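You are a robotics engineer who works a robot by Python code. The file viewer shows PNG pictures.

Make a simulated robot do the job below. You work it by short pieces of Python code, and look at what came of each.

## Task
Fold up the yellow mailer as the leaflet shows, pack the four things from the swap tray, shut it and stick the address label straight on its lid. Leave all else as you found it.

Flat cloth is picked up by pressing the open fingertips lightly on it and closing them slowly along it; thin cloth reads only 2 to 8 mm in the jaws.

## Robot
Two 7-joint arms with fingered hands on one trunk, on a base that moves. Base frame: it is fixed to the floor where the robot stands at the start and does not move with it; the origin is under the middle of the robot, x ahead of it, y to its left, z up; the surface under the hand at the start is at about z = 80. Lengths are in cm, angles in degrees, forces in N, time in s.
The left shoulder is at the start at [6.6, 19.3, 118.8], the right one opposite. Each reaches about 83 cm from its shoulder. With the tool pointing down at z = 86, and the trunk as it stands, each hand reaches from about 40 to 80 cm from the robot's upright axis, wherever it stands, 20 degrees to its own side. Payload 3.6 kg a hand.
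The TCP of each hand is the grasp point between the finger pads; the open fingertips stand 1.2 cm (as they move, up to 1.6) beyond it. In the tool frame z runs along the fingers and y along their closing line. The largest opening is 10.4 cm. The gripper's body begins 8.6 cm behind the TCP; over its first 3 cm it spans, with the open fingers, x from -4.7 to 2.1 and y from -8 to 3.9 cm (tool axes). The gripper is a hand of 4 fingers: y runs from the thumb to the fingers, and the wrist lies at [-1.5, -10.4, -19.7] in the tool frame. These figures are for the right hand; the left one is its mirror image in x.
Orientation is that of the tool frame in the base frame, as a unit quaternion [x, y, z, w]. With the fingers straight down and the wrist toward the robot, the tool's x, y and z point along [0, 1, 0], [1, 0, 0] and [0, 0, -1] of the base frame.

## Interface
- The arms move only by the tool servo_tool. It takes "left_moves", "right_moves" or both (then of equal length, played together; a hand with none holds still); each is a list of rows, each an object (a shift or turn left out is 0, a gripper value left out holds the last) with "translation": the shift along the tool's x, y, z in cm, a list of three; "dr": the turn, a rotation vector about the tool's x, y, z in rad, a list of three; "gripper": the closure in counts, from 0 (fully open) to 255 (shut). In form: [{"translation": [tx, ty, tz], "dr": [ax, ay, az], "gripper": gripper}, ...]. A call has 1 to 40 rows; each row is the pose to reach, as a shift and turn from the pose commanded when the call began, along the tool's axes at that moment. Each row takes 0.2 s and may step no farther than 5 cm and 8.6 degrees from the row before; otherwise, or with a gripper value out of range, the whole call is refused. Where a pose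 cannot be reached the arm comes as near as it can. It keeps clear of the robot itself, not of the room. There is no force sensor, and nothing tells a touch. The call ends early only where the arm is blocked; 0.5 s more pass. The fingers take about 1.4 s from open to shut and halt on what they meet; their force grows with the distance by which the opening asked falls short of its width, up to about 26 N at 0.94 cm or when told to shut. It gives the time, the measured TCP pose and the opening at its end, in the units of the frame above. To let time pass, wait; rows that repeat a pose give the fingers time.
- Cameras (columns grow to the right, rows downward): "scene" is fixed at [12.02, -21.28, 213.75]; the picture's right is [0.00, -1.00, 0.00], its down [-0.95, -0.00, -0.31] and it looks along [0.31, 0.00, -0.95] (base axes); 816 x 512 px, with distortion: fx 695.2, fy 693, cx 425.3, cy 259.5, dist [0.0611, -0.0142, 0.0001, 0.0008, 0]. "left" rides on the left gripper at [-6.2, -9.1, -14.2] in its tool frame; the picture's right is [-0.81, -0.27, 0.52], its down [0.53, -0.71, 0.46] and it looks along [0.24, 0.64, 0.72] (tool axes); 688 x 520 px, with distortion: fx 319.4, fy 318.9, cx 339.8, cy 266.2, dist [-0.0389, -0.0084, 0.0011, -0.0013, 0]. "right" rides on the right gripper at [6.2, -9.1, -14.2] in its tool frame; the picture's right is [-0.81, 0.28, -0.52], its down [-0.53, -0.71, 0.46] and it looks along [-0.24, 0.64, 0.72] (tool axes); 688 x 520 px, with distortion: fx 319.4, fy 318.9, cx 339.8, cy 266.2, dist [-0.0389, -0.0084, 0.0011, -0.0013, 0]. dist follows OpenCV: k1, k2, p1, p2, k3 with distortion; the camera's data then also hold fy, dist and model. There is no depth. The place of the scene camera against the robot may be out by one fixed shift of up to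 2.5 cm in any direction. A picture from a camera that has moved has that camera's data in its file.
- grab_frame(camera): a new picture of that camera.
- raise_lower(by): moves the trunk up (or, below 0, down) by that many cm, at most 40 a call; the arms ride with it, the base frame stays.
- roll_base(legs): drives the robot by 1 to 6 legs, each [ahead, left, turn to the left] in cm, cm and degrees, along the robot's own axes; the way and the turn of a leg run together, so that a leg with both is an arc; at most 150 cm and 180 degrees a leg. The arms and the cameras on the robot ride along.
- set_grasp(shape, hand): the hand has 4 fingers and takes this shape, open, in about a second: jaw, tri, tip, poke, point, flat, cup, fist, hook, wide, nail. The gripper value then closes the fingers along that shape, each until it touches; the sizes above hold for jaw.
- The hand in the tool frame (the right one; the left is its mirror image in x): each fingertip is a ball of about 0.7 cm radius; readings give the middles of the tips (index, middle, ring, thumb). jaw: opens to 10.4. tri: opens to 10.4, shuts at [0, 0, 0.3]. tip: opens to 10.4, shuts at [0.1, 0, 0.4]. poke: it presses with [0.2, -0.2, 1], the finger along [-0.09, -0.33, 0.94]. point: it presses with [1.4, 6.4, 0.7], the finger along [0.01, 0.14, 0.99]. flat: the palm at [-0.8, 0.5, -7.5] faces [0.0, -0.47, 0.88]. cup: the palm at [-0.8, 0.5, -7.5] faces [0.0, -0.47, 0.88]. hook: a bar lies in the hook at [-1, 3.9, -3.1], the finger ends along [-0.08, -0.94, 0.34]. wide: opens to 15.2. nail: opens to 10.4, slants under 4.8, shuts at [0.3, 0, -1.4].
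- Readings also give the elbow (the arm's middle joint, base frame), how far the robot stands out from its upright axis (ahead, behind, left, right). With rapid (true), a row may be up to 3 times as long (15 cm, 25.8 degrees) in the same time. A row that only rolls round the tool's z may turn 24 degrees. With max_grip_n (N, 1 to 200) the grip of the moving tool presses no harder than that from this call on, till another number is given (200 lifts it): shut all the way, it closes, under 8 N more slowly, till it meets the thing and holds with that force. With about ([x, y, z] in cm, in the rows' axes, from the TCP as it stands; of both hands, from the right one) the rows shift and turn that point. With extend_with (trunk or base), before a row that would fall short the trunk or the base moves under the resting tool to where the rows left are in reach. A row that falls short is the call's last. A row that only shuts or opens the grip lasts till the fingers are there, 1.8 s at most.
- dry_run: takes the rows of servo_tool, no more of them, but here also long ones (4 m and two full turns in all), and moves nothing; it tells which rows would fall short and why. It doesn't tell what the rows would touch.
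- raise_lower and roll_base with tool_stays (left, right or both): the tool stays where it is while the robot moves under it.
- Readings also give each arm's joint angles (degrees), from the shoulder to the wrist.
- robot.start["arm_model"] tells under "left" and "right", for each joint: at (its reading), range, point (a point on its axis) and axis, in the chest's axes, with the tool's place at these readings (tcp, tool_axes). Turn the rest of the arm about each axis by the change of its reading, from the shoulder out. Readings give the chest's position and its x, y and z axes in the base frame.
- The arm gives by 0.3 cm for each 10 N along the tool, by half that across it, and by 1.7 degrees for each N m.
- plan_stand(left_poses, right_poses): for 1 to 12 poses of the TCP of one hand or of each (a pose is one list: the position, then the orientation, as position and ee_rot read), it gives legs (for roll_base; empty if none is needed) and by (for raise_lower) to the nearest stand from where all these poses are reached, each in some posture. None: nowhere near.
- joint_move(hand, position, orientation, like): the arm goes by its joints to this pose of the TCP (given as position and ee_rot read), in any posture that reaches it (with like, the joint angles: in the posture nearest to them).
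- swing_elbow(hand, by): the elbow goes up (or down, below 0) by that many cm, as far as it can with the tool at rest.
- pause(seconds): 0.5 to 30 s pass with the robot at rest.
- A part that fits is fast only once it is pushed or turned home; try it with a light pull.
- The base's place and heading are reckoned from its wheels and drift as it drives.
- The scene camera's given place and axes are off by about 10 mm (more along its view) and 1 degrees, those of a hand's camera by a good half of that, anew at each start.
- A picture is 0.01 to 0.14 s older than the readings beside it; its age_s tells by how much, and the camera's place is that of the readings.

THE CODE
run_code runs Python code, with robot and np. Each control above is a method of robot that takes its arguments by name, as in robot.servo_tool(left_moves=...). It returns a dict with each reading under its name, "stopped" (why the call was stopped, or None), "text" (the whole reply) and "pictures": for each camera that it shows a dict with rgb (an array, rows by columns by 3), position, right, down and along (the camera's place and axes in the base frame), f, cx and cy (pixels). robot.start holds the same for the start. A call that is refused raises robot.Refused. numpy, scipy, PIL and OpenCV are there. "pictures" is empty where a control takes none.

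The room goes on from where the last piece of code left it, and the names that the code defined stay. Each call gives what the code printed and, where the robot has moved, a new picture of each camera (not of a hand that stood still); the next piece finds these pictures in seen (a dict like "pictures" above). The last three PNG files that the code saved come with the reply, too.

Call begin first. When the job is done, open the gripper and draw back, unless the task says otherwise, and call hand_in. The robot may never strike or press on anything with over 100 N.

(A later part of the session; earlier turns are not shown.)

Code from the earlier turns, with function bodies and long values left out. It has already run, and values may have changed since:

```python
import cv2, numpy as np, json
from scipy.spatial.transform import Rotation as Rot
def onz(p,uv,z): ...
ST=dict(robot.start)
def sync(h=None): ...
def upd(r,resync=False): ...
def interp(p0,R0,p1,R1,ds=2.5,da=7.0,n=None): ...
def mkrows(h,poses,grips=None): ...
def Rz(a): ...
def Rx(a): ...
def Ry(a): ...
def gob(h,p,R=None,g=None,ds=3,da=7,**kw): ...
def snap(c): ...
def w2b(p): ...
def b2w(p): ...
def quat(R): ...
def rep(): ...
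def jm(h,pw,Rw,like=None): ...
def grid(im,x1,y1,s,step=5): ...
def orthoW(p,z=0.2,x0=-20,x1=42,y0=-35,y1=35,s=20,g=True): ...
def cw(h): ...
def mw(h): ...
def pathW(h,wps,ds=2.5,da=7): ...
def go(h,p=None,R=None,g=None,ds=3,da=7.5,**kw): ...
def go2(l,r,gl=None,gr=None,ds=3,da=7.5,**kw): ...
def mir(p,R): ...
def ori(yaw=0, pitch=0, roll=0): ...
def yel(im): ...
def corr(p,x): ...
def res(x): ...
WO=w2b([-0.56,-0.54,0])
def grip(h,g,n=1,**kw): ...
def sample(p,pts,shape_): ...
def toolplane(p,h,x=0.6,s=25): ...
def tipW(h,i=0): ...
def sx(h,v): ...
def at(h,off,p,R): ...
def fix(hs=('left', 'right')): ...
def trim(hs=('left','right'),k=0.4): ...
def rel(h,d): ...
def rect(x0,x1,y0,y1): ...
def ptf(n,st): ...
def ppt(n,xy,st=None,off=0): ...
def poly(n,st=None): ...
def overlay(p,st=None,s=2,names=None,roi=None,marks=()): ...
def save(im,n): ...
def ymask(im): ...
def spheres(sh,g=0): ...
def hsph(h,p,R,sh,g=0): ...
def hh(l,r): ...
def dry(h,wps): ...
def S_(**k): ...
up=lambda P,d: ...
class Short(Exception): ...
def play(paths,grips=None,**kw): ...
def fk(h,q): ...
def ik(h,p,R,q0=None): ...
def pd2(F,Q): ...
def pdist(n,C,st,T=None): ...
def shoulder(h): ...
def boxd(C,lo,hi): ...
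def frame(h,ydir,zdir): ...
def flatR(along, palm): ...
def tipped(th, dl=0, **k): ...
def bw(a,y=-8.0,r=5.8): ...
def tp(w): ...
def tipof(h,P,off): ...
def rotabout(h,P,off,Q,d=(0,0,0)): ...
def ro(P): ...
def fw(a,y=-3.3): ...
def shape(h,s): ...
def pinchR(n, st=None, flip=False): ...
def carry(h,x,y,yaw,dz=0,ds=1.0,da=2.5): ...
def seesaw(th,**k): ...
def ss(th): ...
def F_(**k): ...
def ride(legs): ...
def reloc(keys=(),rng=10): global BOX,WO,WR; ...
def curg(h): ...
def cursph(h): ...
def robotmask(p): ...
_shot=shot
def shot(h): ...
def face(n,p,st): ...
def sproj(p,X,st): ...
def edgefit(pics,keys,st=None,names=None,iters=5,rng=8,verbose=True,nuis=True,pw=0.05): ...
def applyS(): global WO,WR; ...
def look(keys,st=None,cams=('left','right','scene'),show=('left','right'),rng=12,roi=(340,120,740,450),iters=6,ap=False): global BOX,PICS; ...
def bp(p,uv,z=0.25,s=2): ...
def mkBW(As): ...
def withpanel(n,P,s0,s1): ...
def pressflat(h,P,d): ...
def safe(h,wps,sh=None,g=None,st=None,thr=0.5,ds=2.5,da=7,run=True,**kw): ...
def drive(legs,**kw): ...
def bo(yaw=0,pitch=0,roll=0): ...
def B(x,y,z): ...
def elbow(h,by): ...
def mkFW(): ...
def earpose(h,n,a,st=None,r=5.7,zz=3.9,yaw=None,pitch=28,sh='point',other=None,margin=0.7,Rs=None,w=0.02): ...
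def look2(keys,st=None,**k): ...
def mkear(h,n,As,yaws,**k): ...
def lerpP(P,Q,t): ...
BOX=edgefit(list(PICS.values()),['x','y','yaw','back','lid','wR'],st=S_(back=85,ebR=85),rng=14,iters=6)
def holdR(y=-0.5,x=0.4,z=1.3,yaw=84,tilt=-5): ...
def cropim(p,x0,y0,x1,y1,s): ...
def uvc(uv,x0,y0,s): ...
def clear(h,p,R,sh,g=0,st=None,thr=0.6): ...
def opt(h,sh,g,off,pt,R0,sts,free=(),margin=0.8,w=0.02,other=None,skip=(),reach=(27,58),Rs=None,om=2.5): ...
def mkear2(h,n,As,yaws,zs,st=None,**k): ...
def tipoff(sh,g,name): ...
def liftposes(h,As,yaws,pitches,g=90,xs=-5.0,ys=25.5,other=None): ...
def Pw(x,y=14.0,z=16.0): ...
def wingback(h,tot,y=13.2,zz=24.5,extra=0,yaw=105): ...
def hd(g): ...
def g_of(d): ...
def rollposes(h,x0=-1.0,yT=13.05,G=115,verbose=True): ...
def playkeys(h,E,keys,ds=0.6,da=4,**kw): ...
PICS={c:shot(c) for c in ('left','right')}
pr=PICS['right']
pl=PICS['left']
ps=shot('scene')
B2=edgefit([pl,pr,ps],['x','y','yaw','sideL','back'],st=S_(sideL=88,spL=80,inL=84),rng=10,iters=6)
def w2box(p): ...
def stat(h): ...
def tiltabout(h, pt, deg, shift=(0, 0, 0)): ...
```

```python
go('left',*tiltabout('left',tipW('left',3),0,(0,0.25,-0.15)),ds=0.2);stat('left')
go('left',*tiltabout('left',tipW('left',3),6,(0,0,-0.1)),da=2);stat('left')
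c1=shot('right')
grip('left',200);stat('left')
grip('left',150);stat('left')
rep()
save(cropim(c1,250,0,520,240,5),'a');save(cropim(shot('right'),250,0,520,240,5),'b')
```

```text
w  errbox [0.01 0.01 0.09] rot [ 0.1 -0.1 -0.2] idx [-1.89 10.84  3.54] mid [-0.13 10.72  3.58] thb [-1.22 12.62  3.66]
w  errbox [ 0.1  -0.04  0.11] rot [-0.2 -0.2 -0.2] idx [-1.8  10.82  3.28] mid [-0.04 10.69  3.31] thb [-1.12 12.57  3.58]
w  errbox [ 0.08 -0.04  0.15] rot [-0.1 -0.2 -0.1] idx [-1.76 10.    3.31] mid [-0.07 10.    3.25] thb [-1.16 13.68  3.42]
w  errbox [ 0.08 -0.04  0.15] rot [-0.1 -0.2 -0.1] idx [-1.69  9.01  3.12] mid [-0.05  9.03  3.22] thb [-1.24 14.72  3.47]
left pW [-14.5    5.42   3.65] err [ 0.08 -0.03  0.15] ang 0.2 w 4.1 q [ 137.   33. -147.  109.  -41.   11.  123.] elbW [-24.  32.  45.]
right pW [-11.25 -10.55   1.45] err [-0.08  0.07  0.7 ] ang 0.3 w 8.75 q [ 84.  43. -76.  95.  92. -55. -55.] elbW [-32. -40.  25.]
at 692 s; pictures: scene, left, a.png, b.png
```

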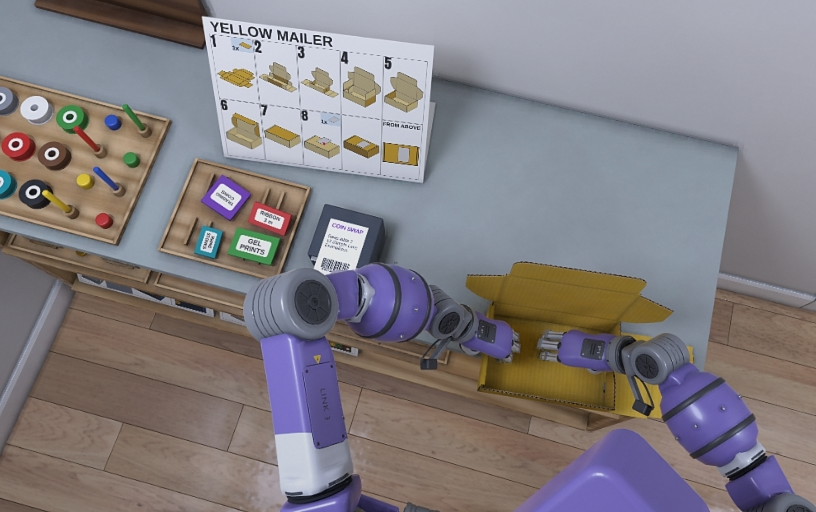

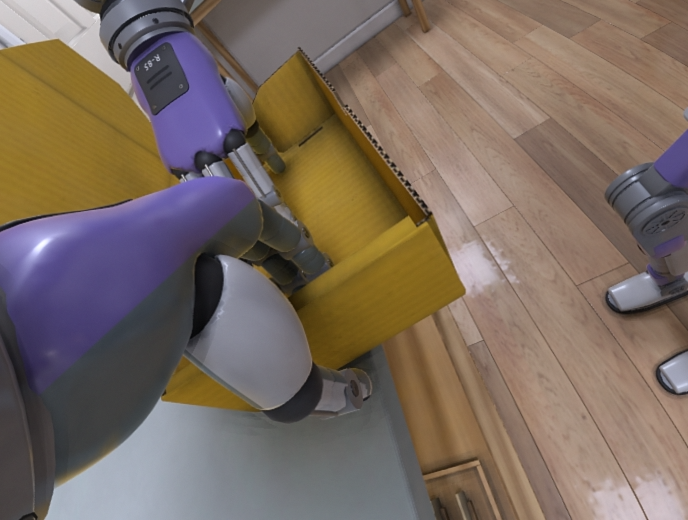

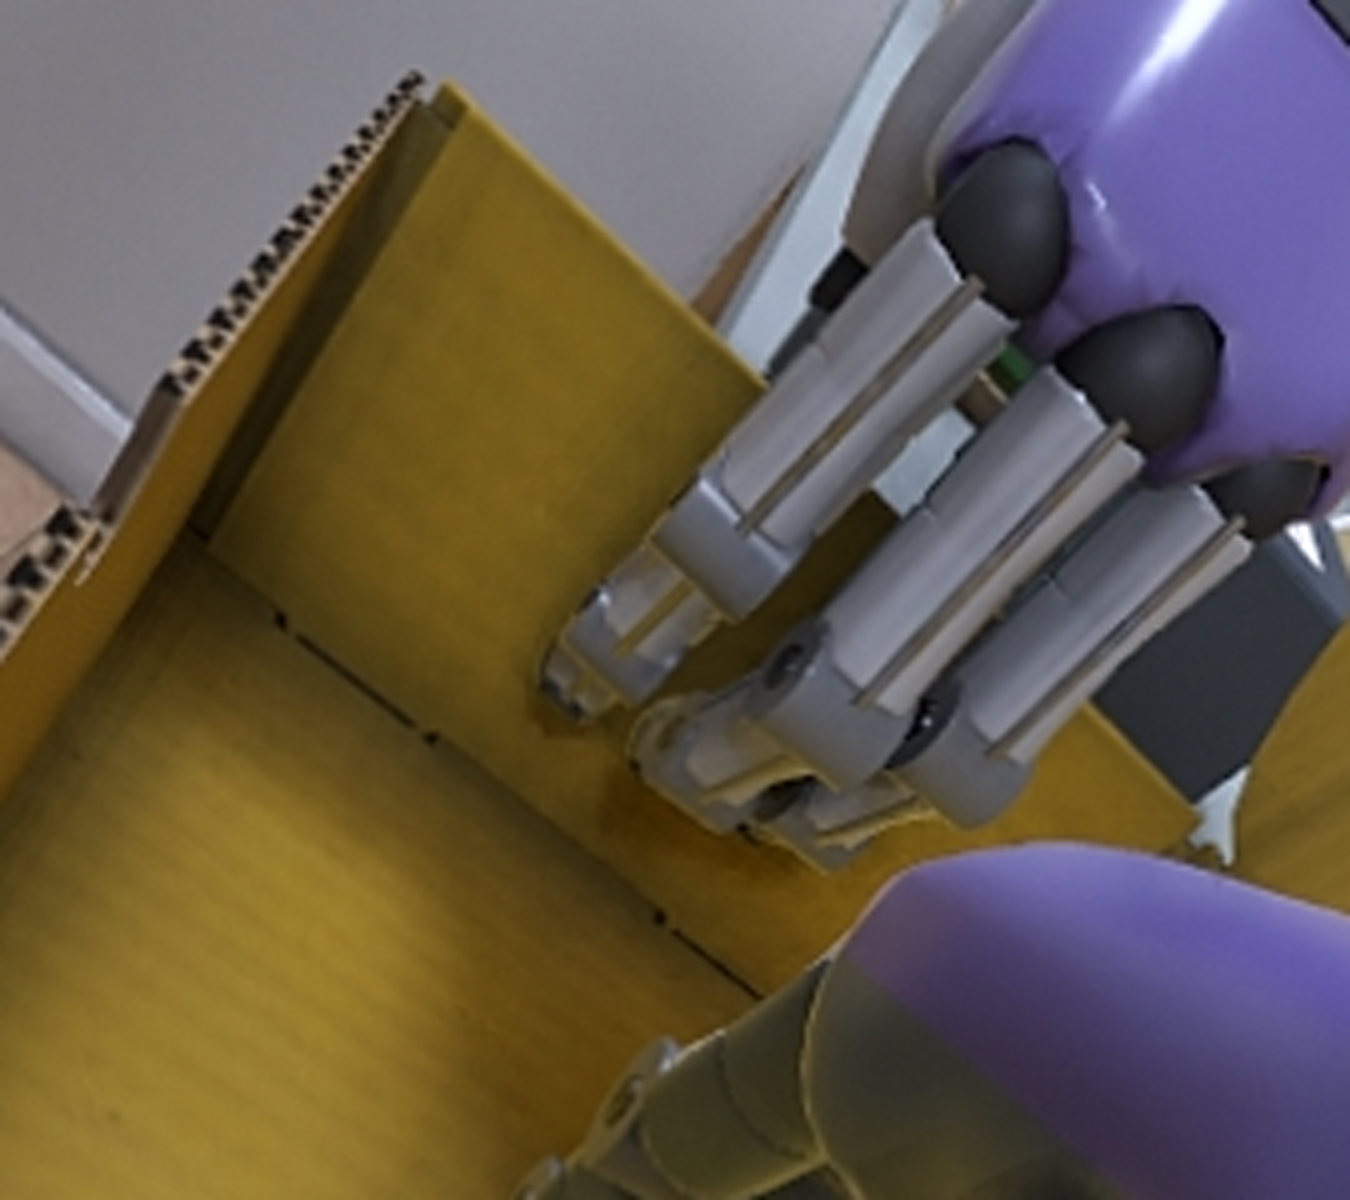

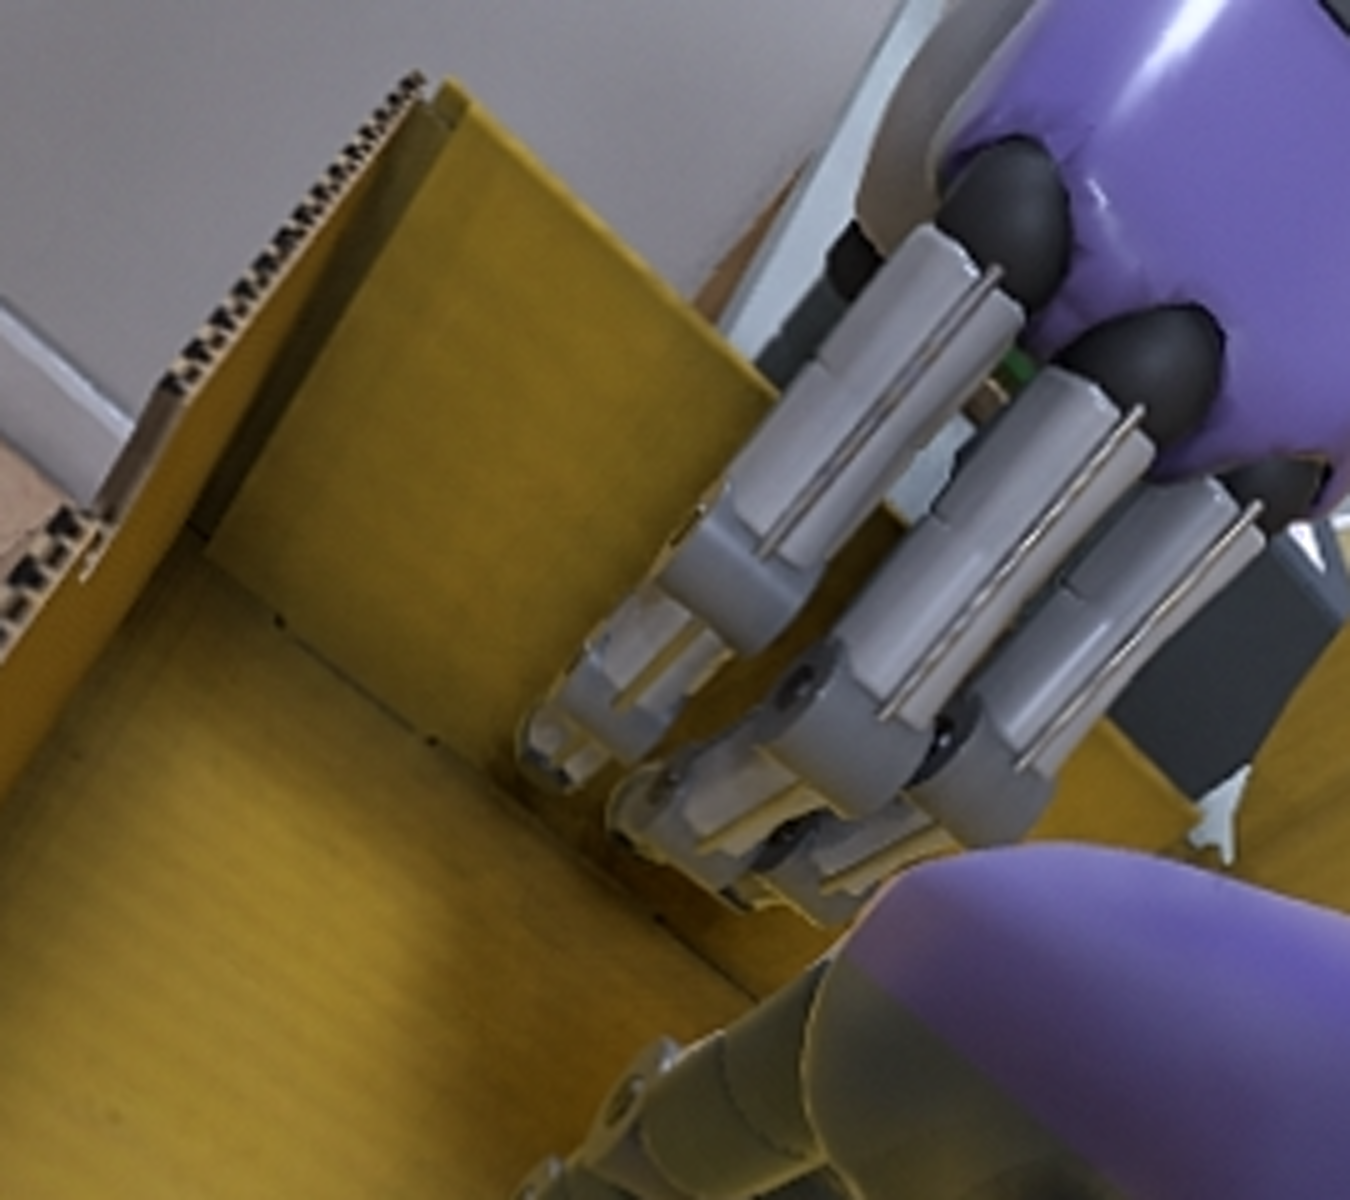

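```python
BOX.update(sideL=90,spL=90,inL=90)
grip('left',255,max_grip_n=20);stat('left')
p,R=cw('right')
go('right',p+[0,0,1.5],R,ds=0.6);trim('right')
p,R=cw('right')
safe('right',[(p+[-0.5,1,9],R),(np.array([-20,-20,14.]),bo(78,15))],thr=0.2)
look(['x','y','yaw','back'],show=())
carry('left',-11.8,-2,0)
carry('left',-12.1,2.0,-9)
rep()
look(['x','y','yaw','back','lid','wR'],show=('right','scene'))
```

```text
w  errbox [-0.02 -0.07  0.12] rot [-0.2 -0.3 -0.4] idx [-1.89 10.86  3.21] mid [-0.06 10.86  3.15] thb [-1.31 12.73  3.48]
{'x': -11.7, 'y': -6.03, 'yaw': 8.88, 'back': 84.26, 'sx': -0.41, 'sy': 0.15, 'syaw': 0.39} n 611 med 0.9
left pW [-11.2   13.72   3.63] err [ 0.11 -0.09  0.13] ang 0.3 w 0.45 q [ 120.   48. -124.   92.  -47.   46.   98.] elbW [-27.  39.  39.]
right pW [-20.06 -19.97  14.12] err [-0.05  0.01  0.07] ang 0.3 w 8.75 q [ 78.  74. -62. 116. 122. -55. -64.] elbW [-45. -50.  33.]
{'x': -11.29, 'y': 2.0, 'yaw': -5.37, 'back': 79.97, 'lid': 6.15, 'wR': 12.09, 'sx': -0.55, 'sy': 0.25, 'syaw': 0.86} n 693 med 1.05
at 700 s; pictures: scene, right, left, a.png, b.png
```

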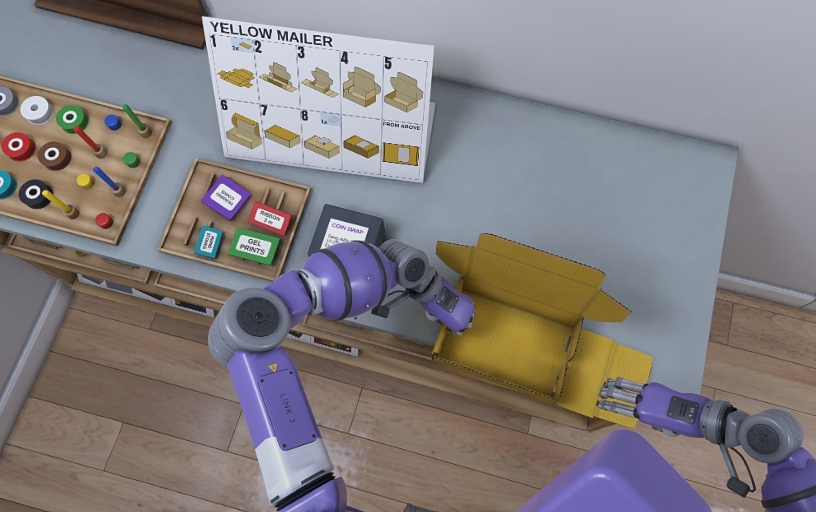

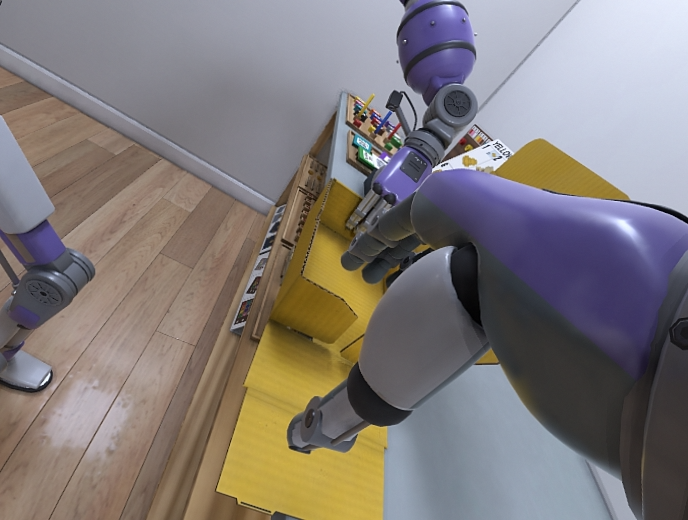

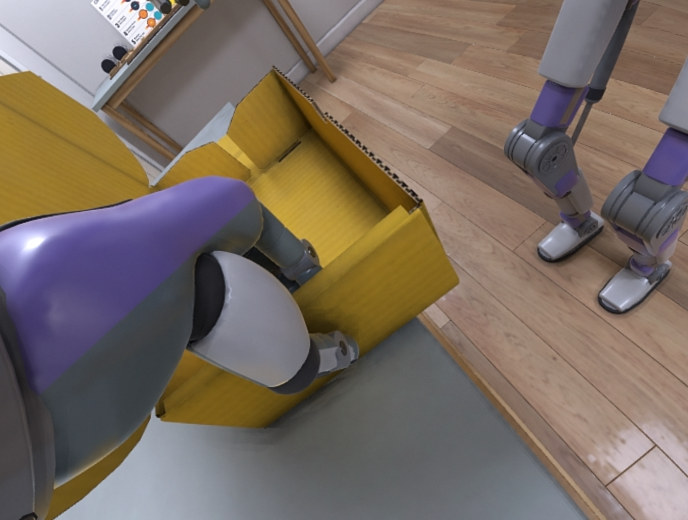

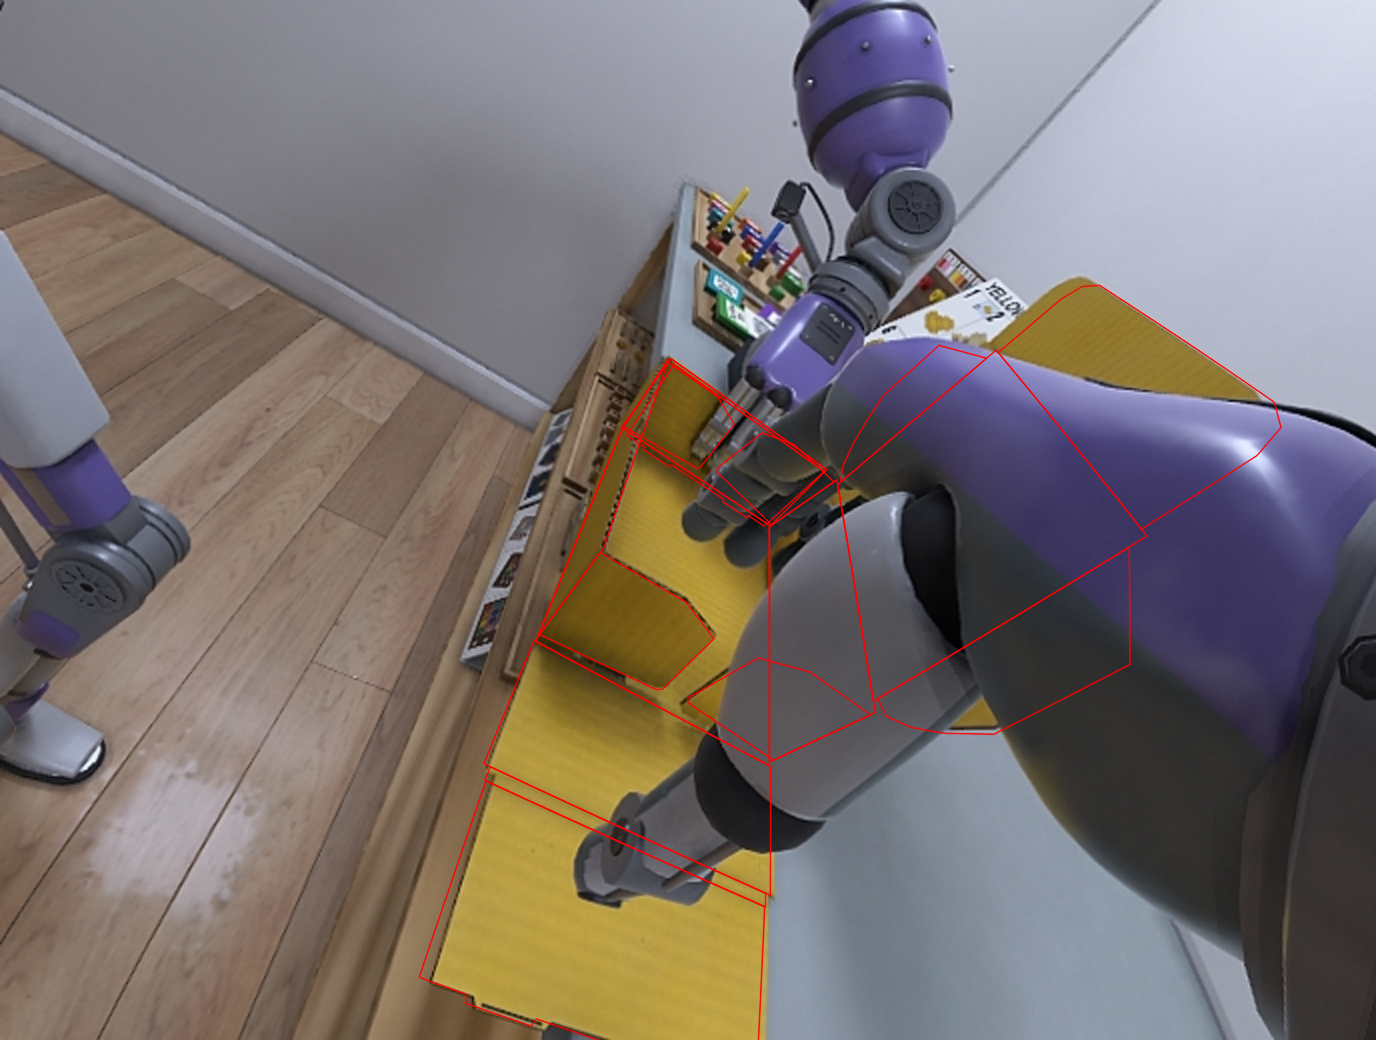

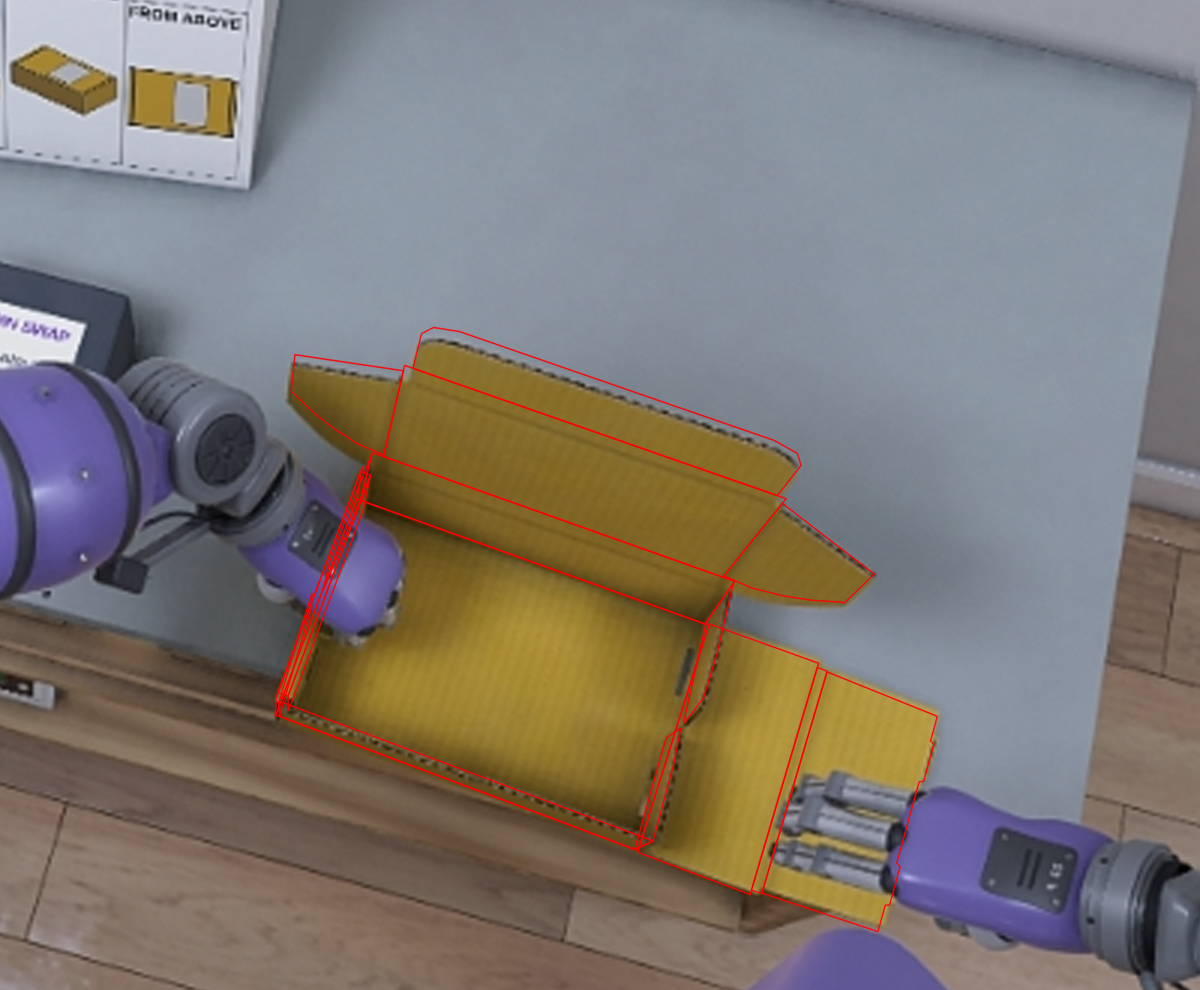

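```python
BOX.update(back=84,lid=2,wR=10,x=-11.5,yaw=-5.8)
carry('left',-12.2,2.0,-8.5)
grip('left',120,max_grip_n=200)
p,R=cw('left');go('left',p+[0,0,7.5],R,ds=1.5);trim('left')
look(['x','y','yaw','back','lid','wR'],show=('left','scene'),ap=True)
def holdL(y=4.0,x=0.6,z=1.35,yaw=-84,tilt=-5): return (B(x,y,z),Rz(BOX['yaw'])@Ry(tilt)@ori(yaw))
Lh2=holdL()
print(clear('left',*Lh2,'jaw',40,thr=1.5))
```

```text
{'x': -12.21, 'y': 2.13, 'yaw': -8.93, 'back': 86.39, 'lid': -1.63, 'wR': 8.98, 'sx': -0.25, 'sy': 0.25, 'syaw': 0.8} n 748 med 0.83
['base:idxT 0.0', 'table:idxT 0.3']
at 704 s; pictures: scene, left, a.png, b.png
```

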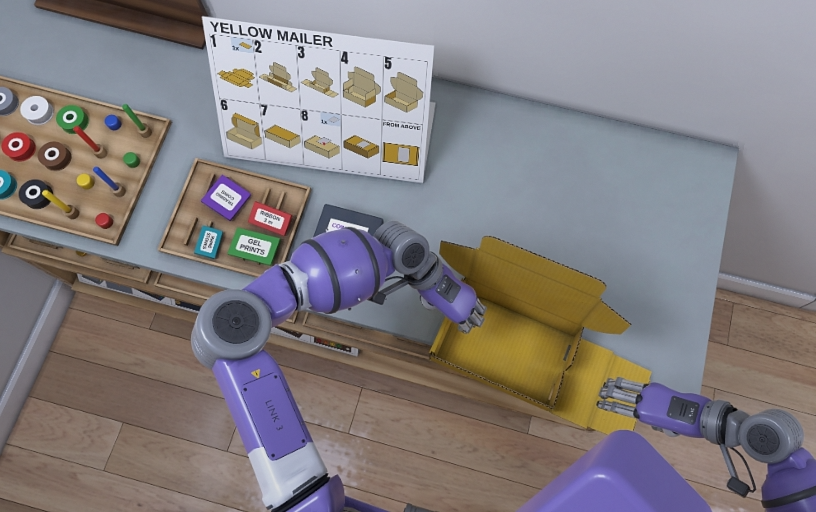

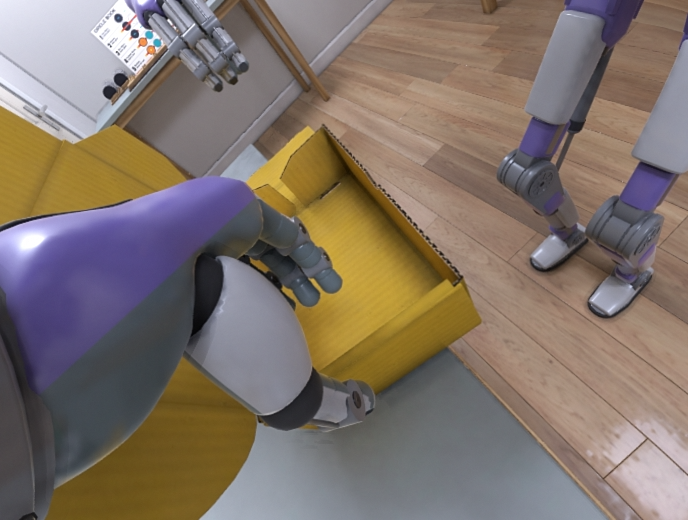

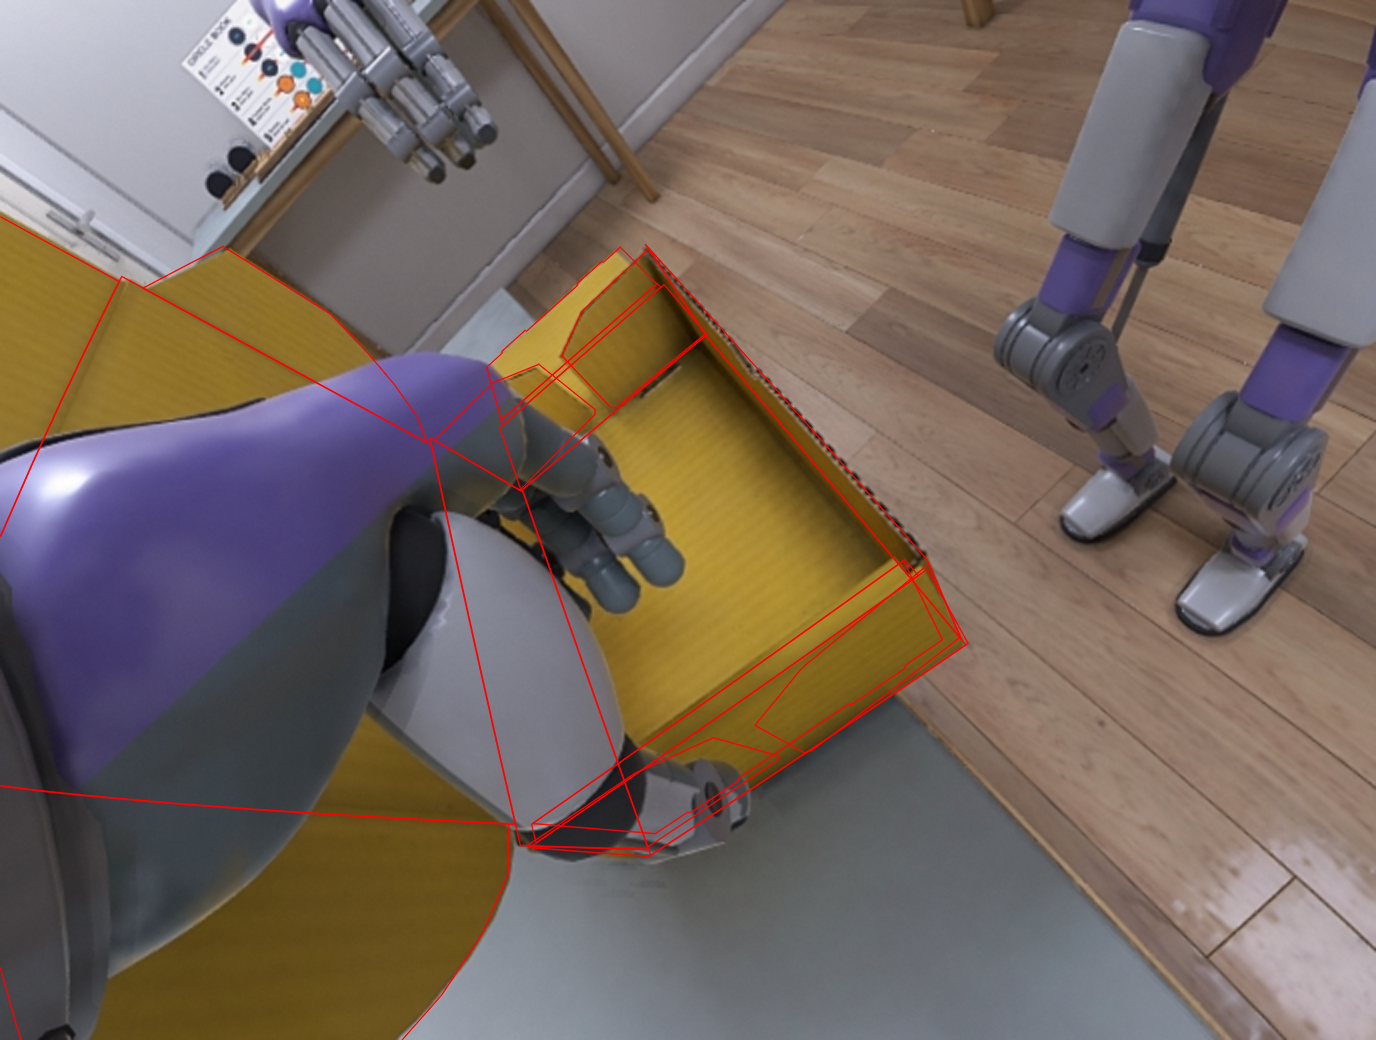

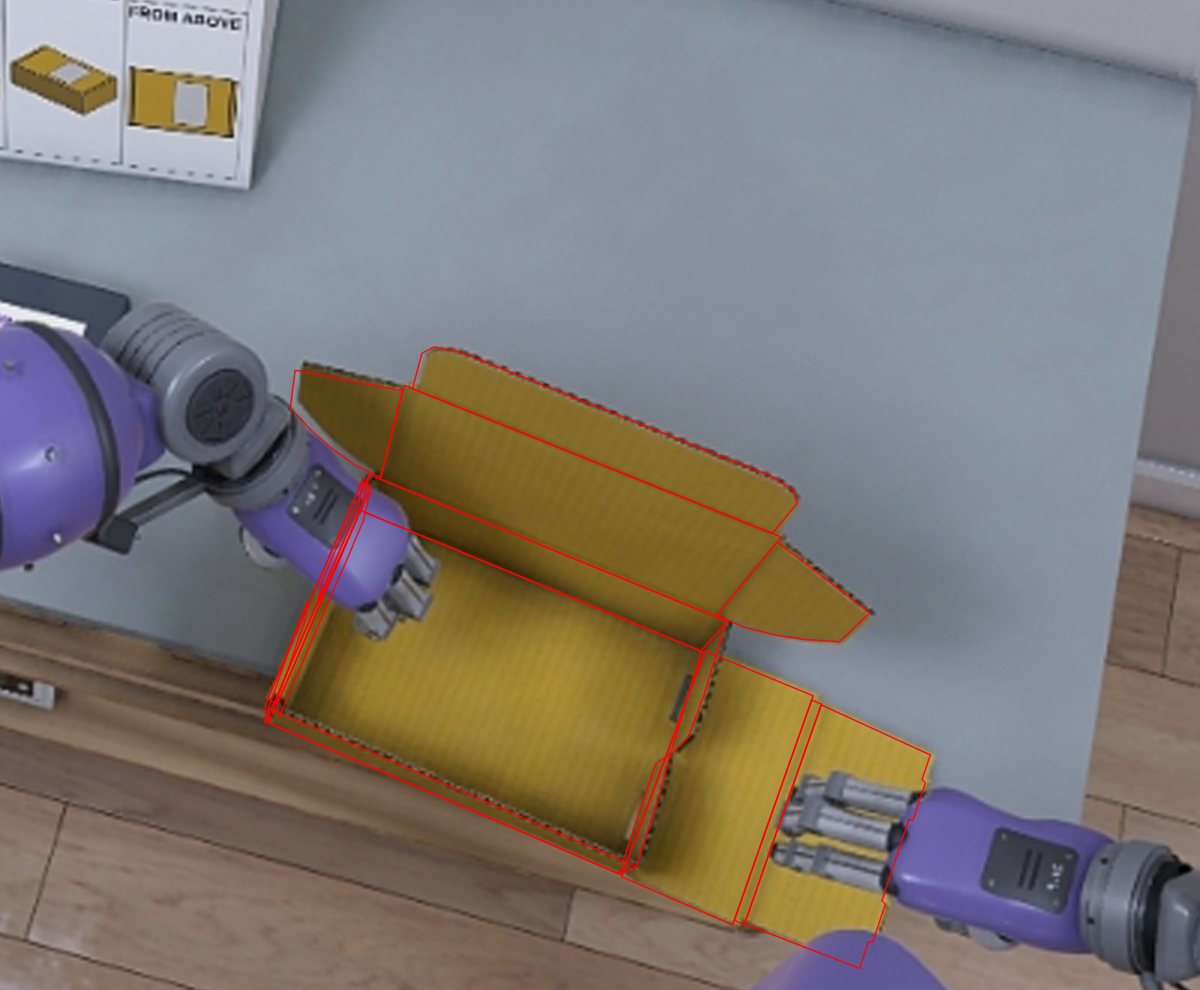

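```python
BOX.update(back=84,lid=1.5,wL=1)
safe('left',[up(Lh2,[0,0,9.5]),up(Lh2,[0,0,1.0])],g=40,thr=0.3)
go('left',*up(Lh2,[0,0,-0.6]),ds=0.4)
rep()
look(['x','y','yaw','back','lid','wR'],show=('left','right'))
oth=cursph('left')
LP=liftposes('right',(-1,0,10,20,30,45,60,75,88),[62,80],[58,35],other=oth)
```

```text
left pW [-11.33   6.     1.43] err [ 0.   -0.08  0.68] ang 0.4 w 8.62 q [ 117.   41. -125.   97.  -56.   25.  116.] elbW [-26.  35.  37.]
right pW [-20.15 -20.02  14.1 ] err [-0.16 -0.01  0.05] ang 0.2 w 8.75 q [ 78.  74. -62. 116. 122. -55. -64.] elbW [-44. -50.  33.]
{'x': -12.38, 'y': 2.05, 'yaw': -8.13, 'back': 83.87, 'lid': 1.68, 'wR': 9.7, 'sx': -0.14, 'sy': -0.05, 'syaw': -0.06} n 624 med 0.75
-1 [-19.83 -20.97   1.53] [ 0.5   0.68 -0.53] (array([   9.,   40.,   -6.,   92.,  149.,  -54., -118.]), 0.0, array([-58., -40.,  15.])) ['inR:thb -0.1']
0 [-19.83 -20.97   2.88] [ 0.5   0.68 -0.53] (array([   8.,   40.,   -4.,   95.,  148.,  -53., -116.]), 0.0, array([-59., -40.,  15.])) ['inR:thb -0.9']
10 [-19.77 -20.66   5.97] [ 0.46  0.68 -0.57] (array([   6.,   44.,   -2.,  103.,  144.,  -49., -108.]), 0.0, array([-59., -42.,  17.])) ['inR:thb -0.5']
20 [-19.62 -19.57   8.91] [ 0.42  0.68 -0.6 ] (array([   7.,   48.,   -2.,  109.,  141.,  -45., -100.]), 0.0, array([-58., -44.,  18.])) ['inR:thb -0.0']
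30 [-19.37 -17.75  11.5 ] [ 0.39  0.67 -0.64] (array([  9.,  54.,  -4., 115., 139., -39., -93.]), 0.0, array([-57., -45.,  20.])) ['inR:thbT 0.0']
45 [-19.04 -15.08  13.83] [ 0.33  0.65 -0.69] (array([ 21.,  65., -18., 121., 144., -30., -91.]), 0.0, array([-53., -48.,  25.])) ['inR:thbT 0.0']
60 [-18.65 -11.85  15.43] [ 0.28  0.62 -0.74] (array([ 45.,  70., -42., 124., 142., -22., -84.]), 0.0, array([-48., -50.,  28.])) ['inR:thbT 0.0']
75 [-18.24  -8.28  16.18] [ 0.23  0.58 -0.78] (array([ 65.,  68., -61., 126., 124., -19., -63.]), 0.0, array([-44., -49.,  29.])) ['inR:thbT 0.0']
88 [-17.88  -5.09  16.09] [ 0.18  0.55 -0.81] (array([ 75.,  62., -68., 125., 106., -21., -43.]), 0.0, array([-40., -47.,  28.])) ['inR:thbT 0.0']
at 708 s; pictures: scene, left, a.png, b.png
```

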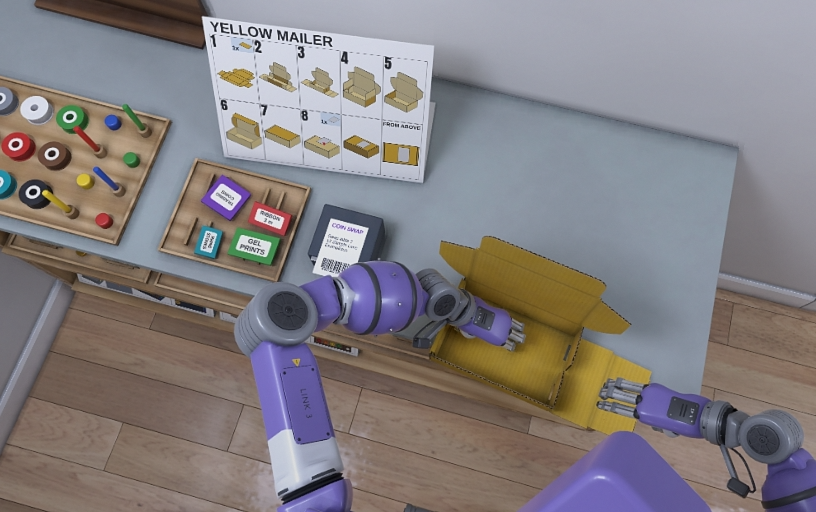

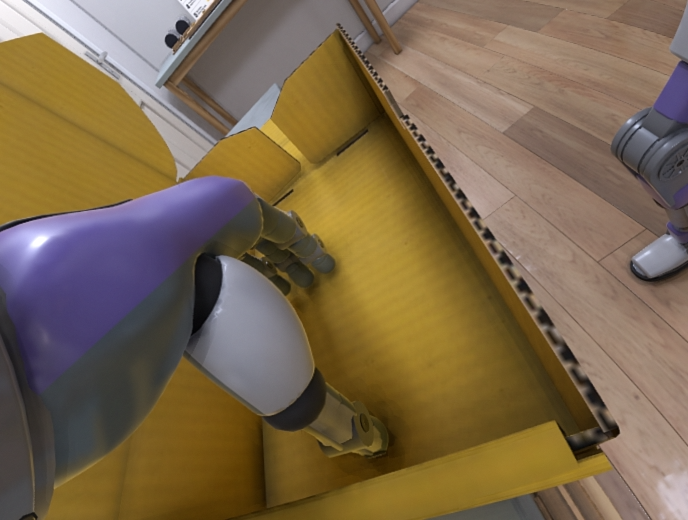

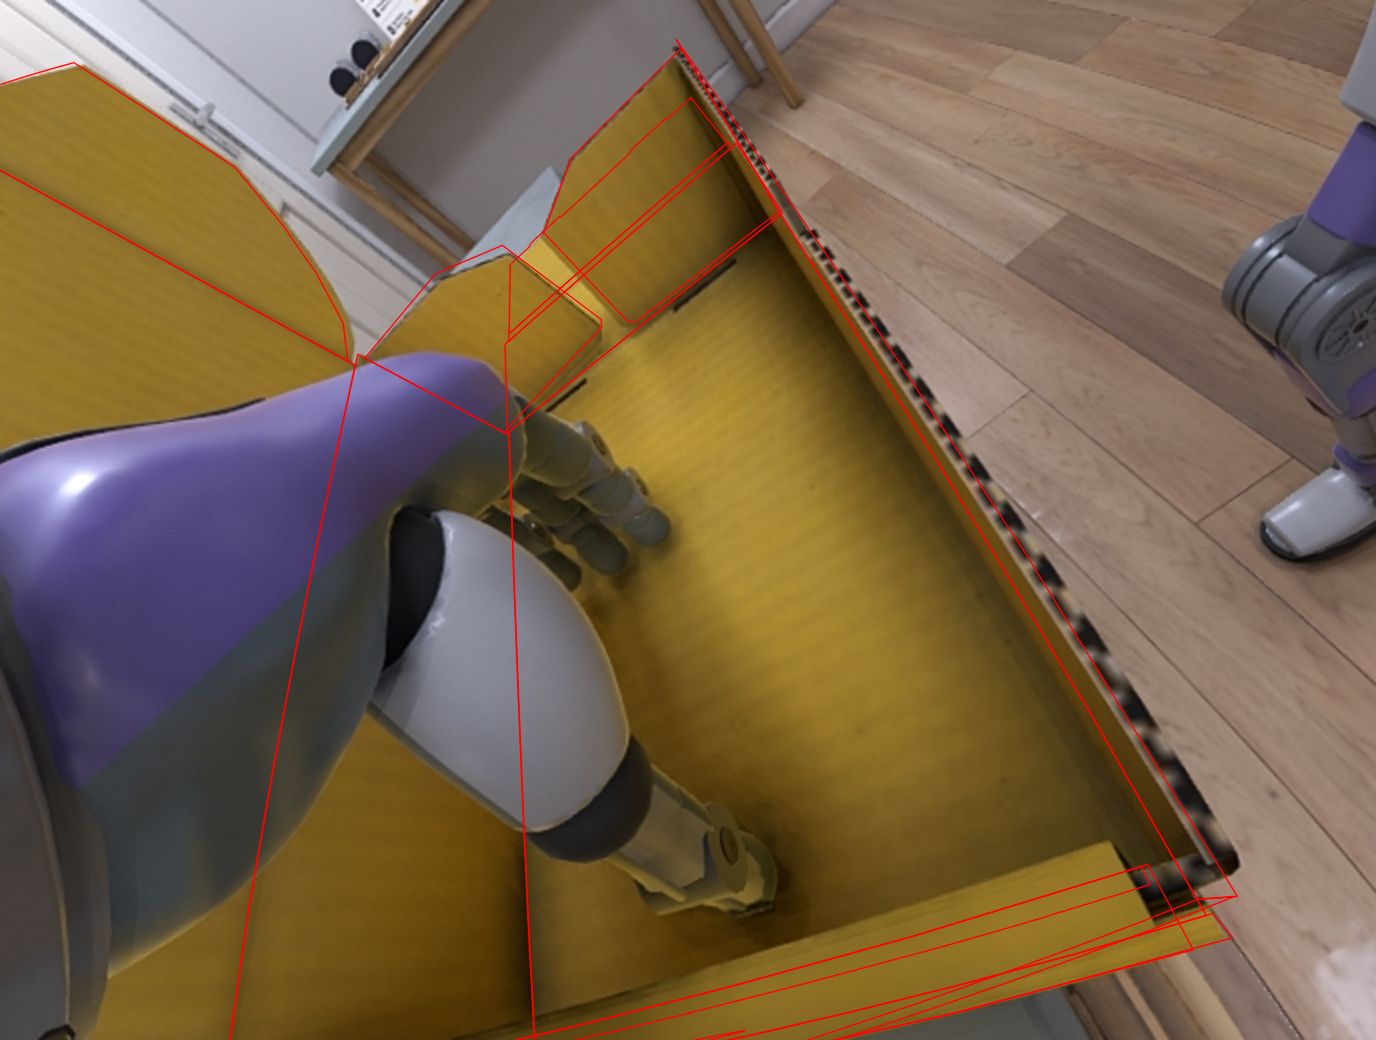

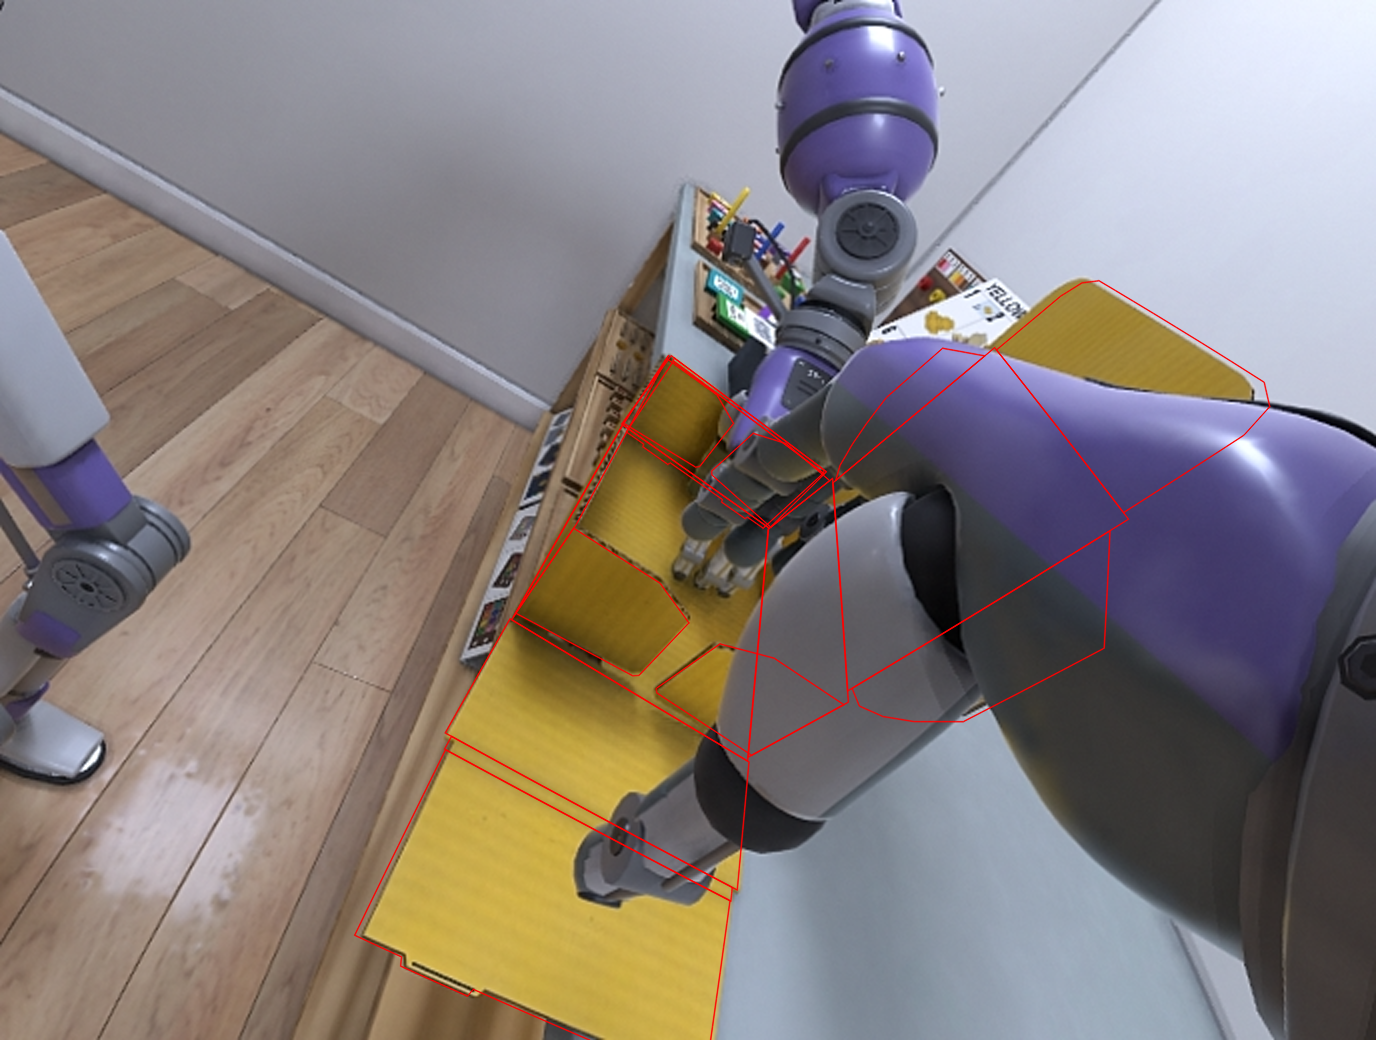

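```python
p,R=cw('right')
safe('right',[(np.array([-21,-27,11.]),bo(72,30)),up(LP[-1],[-3,-5,3]),up(LP[-1],[-1.5,-3.5,-0.5]),up(LP[-1],[0,0,-0.4])],thr=-0.05,g=90)
rep()
print(dry('right',[LP[a] for a in (0,10,20,30,45,60,75,88)]))
play({'right':pathW('right',[LP[a] for a in (0,10,20,30,45)],0.9,4)})
rep()
look(['x','y','yaw','sideR','inR'],st=S_(sideR=48,spR=9,inR=9),show=('left','right'))
```

```text
left pW [-11.37   5.97   1.47] err [-0.04 -0.12  0.72] ang 0.4 w 8.76 q [ 119.   41. -127.   98.  -54.   25.  114.] elbW [-25.  36.  38.]
right pW [-20.1  -21.07   1.14] err [-0.16 -0.06  0.01] ang 0.1 w 6.74 q [   9.   24.   10.   92.  127.  -66. -105.] elbW [-59. -34.  11.]
['every row is in reach']
left pW [-11.35   5.94   1.46] err [-0.02 -0.14  0.71] ang 0.4 w 8.76 q [ 119.   41. -127.   98.  -54.   25.  114.] elbW [-25.  36.  38.]
right pW [-18.88 -15.12  14.  ] err [ 0.15 -0.04  0.17] ang 0.4 w 7.03 q [ 16.  43.   1. 121. 113. -48. -67.] elbW [-55. -42.  16.]
{'x': -12.47, 'y': 2.45, 'yaw': -7.36, 'sideR': 48.78, 'inR': 6.02, 'sx': -0.07, 'sy': -0.62, 'syaw': -0.87} n 607 med 0.72
at 717 s; pictures: scene, right, a.png, b.png
```

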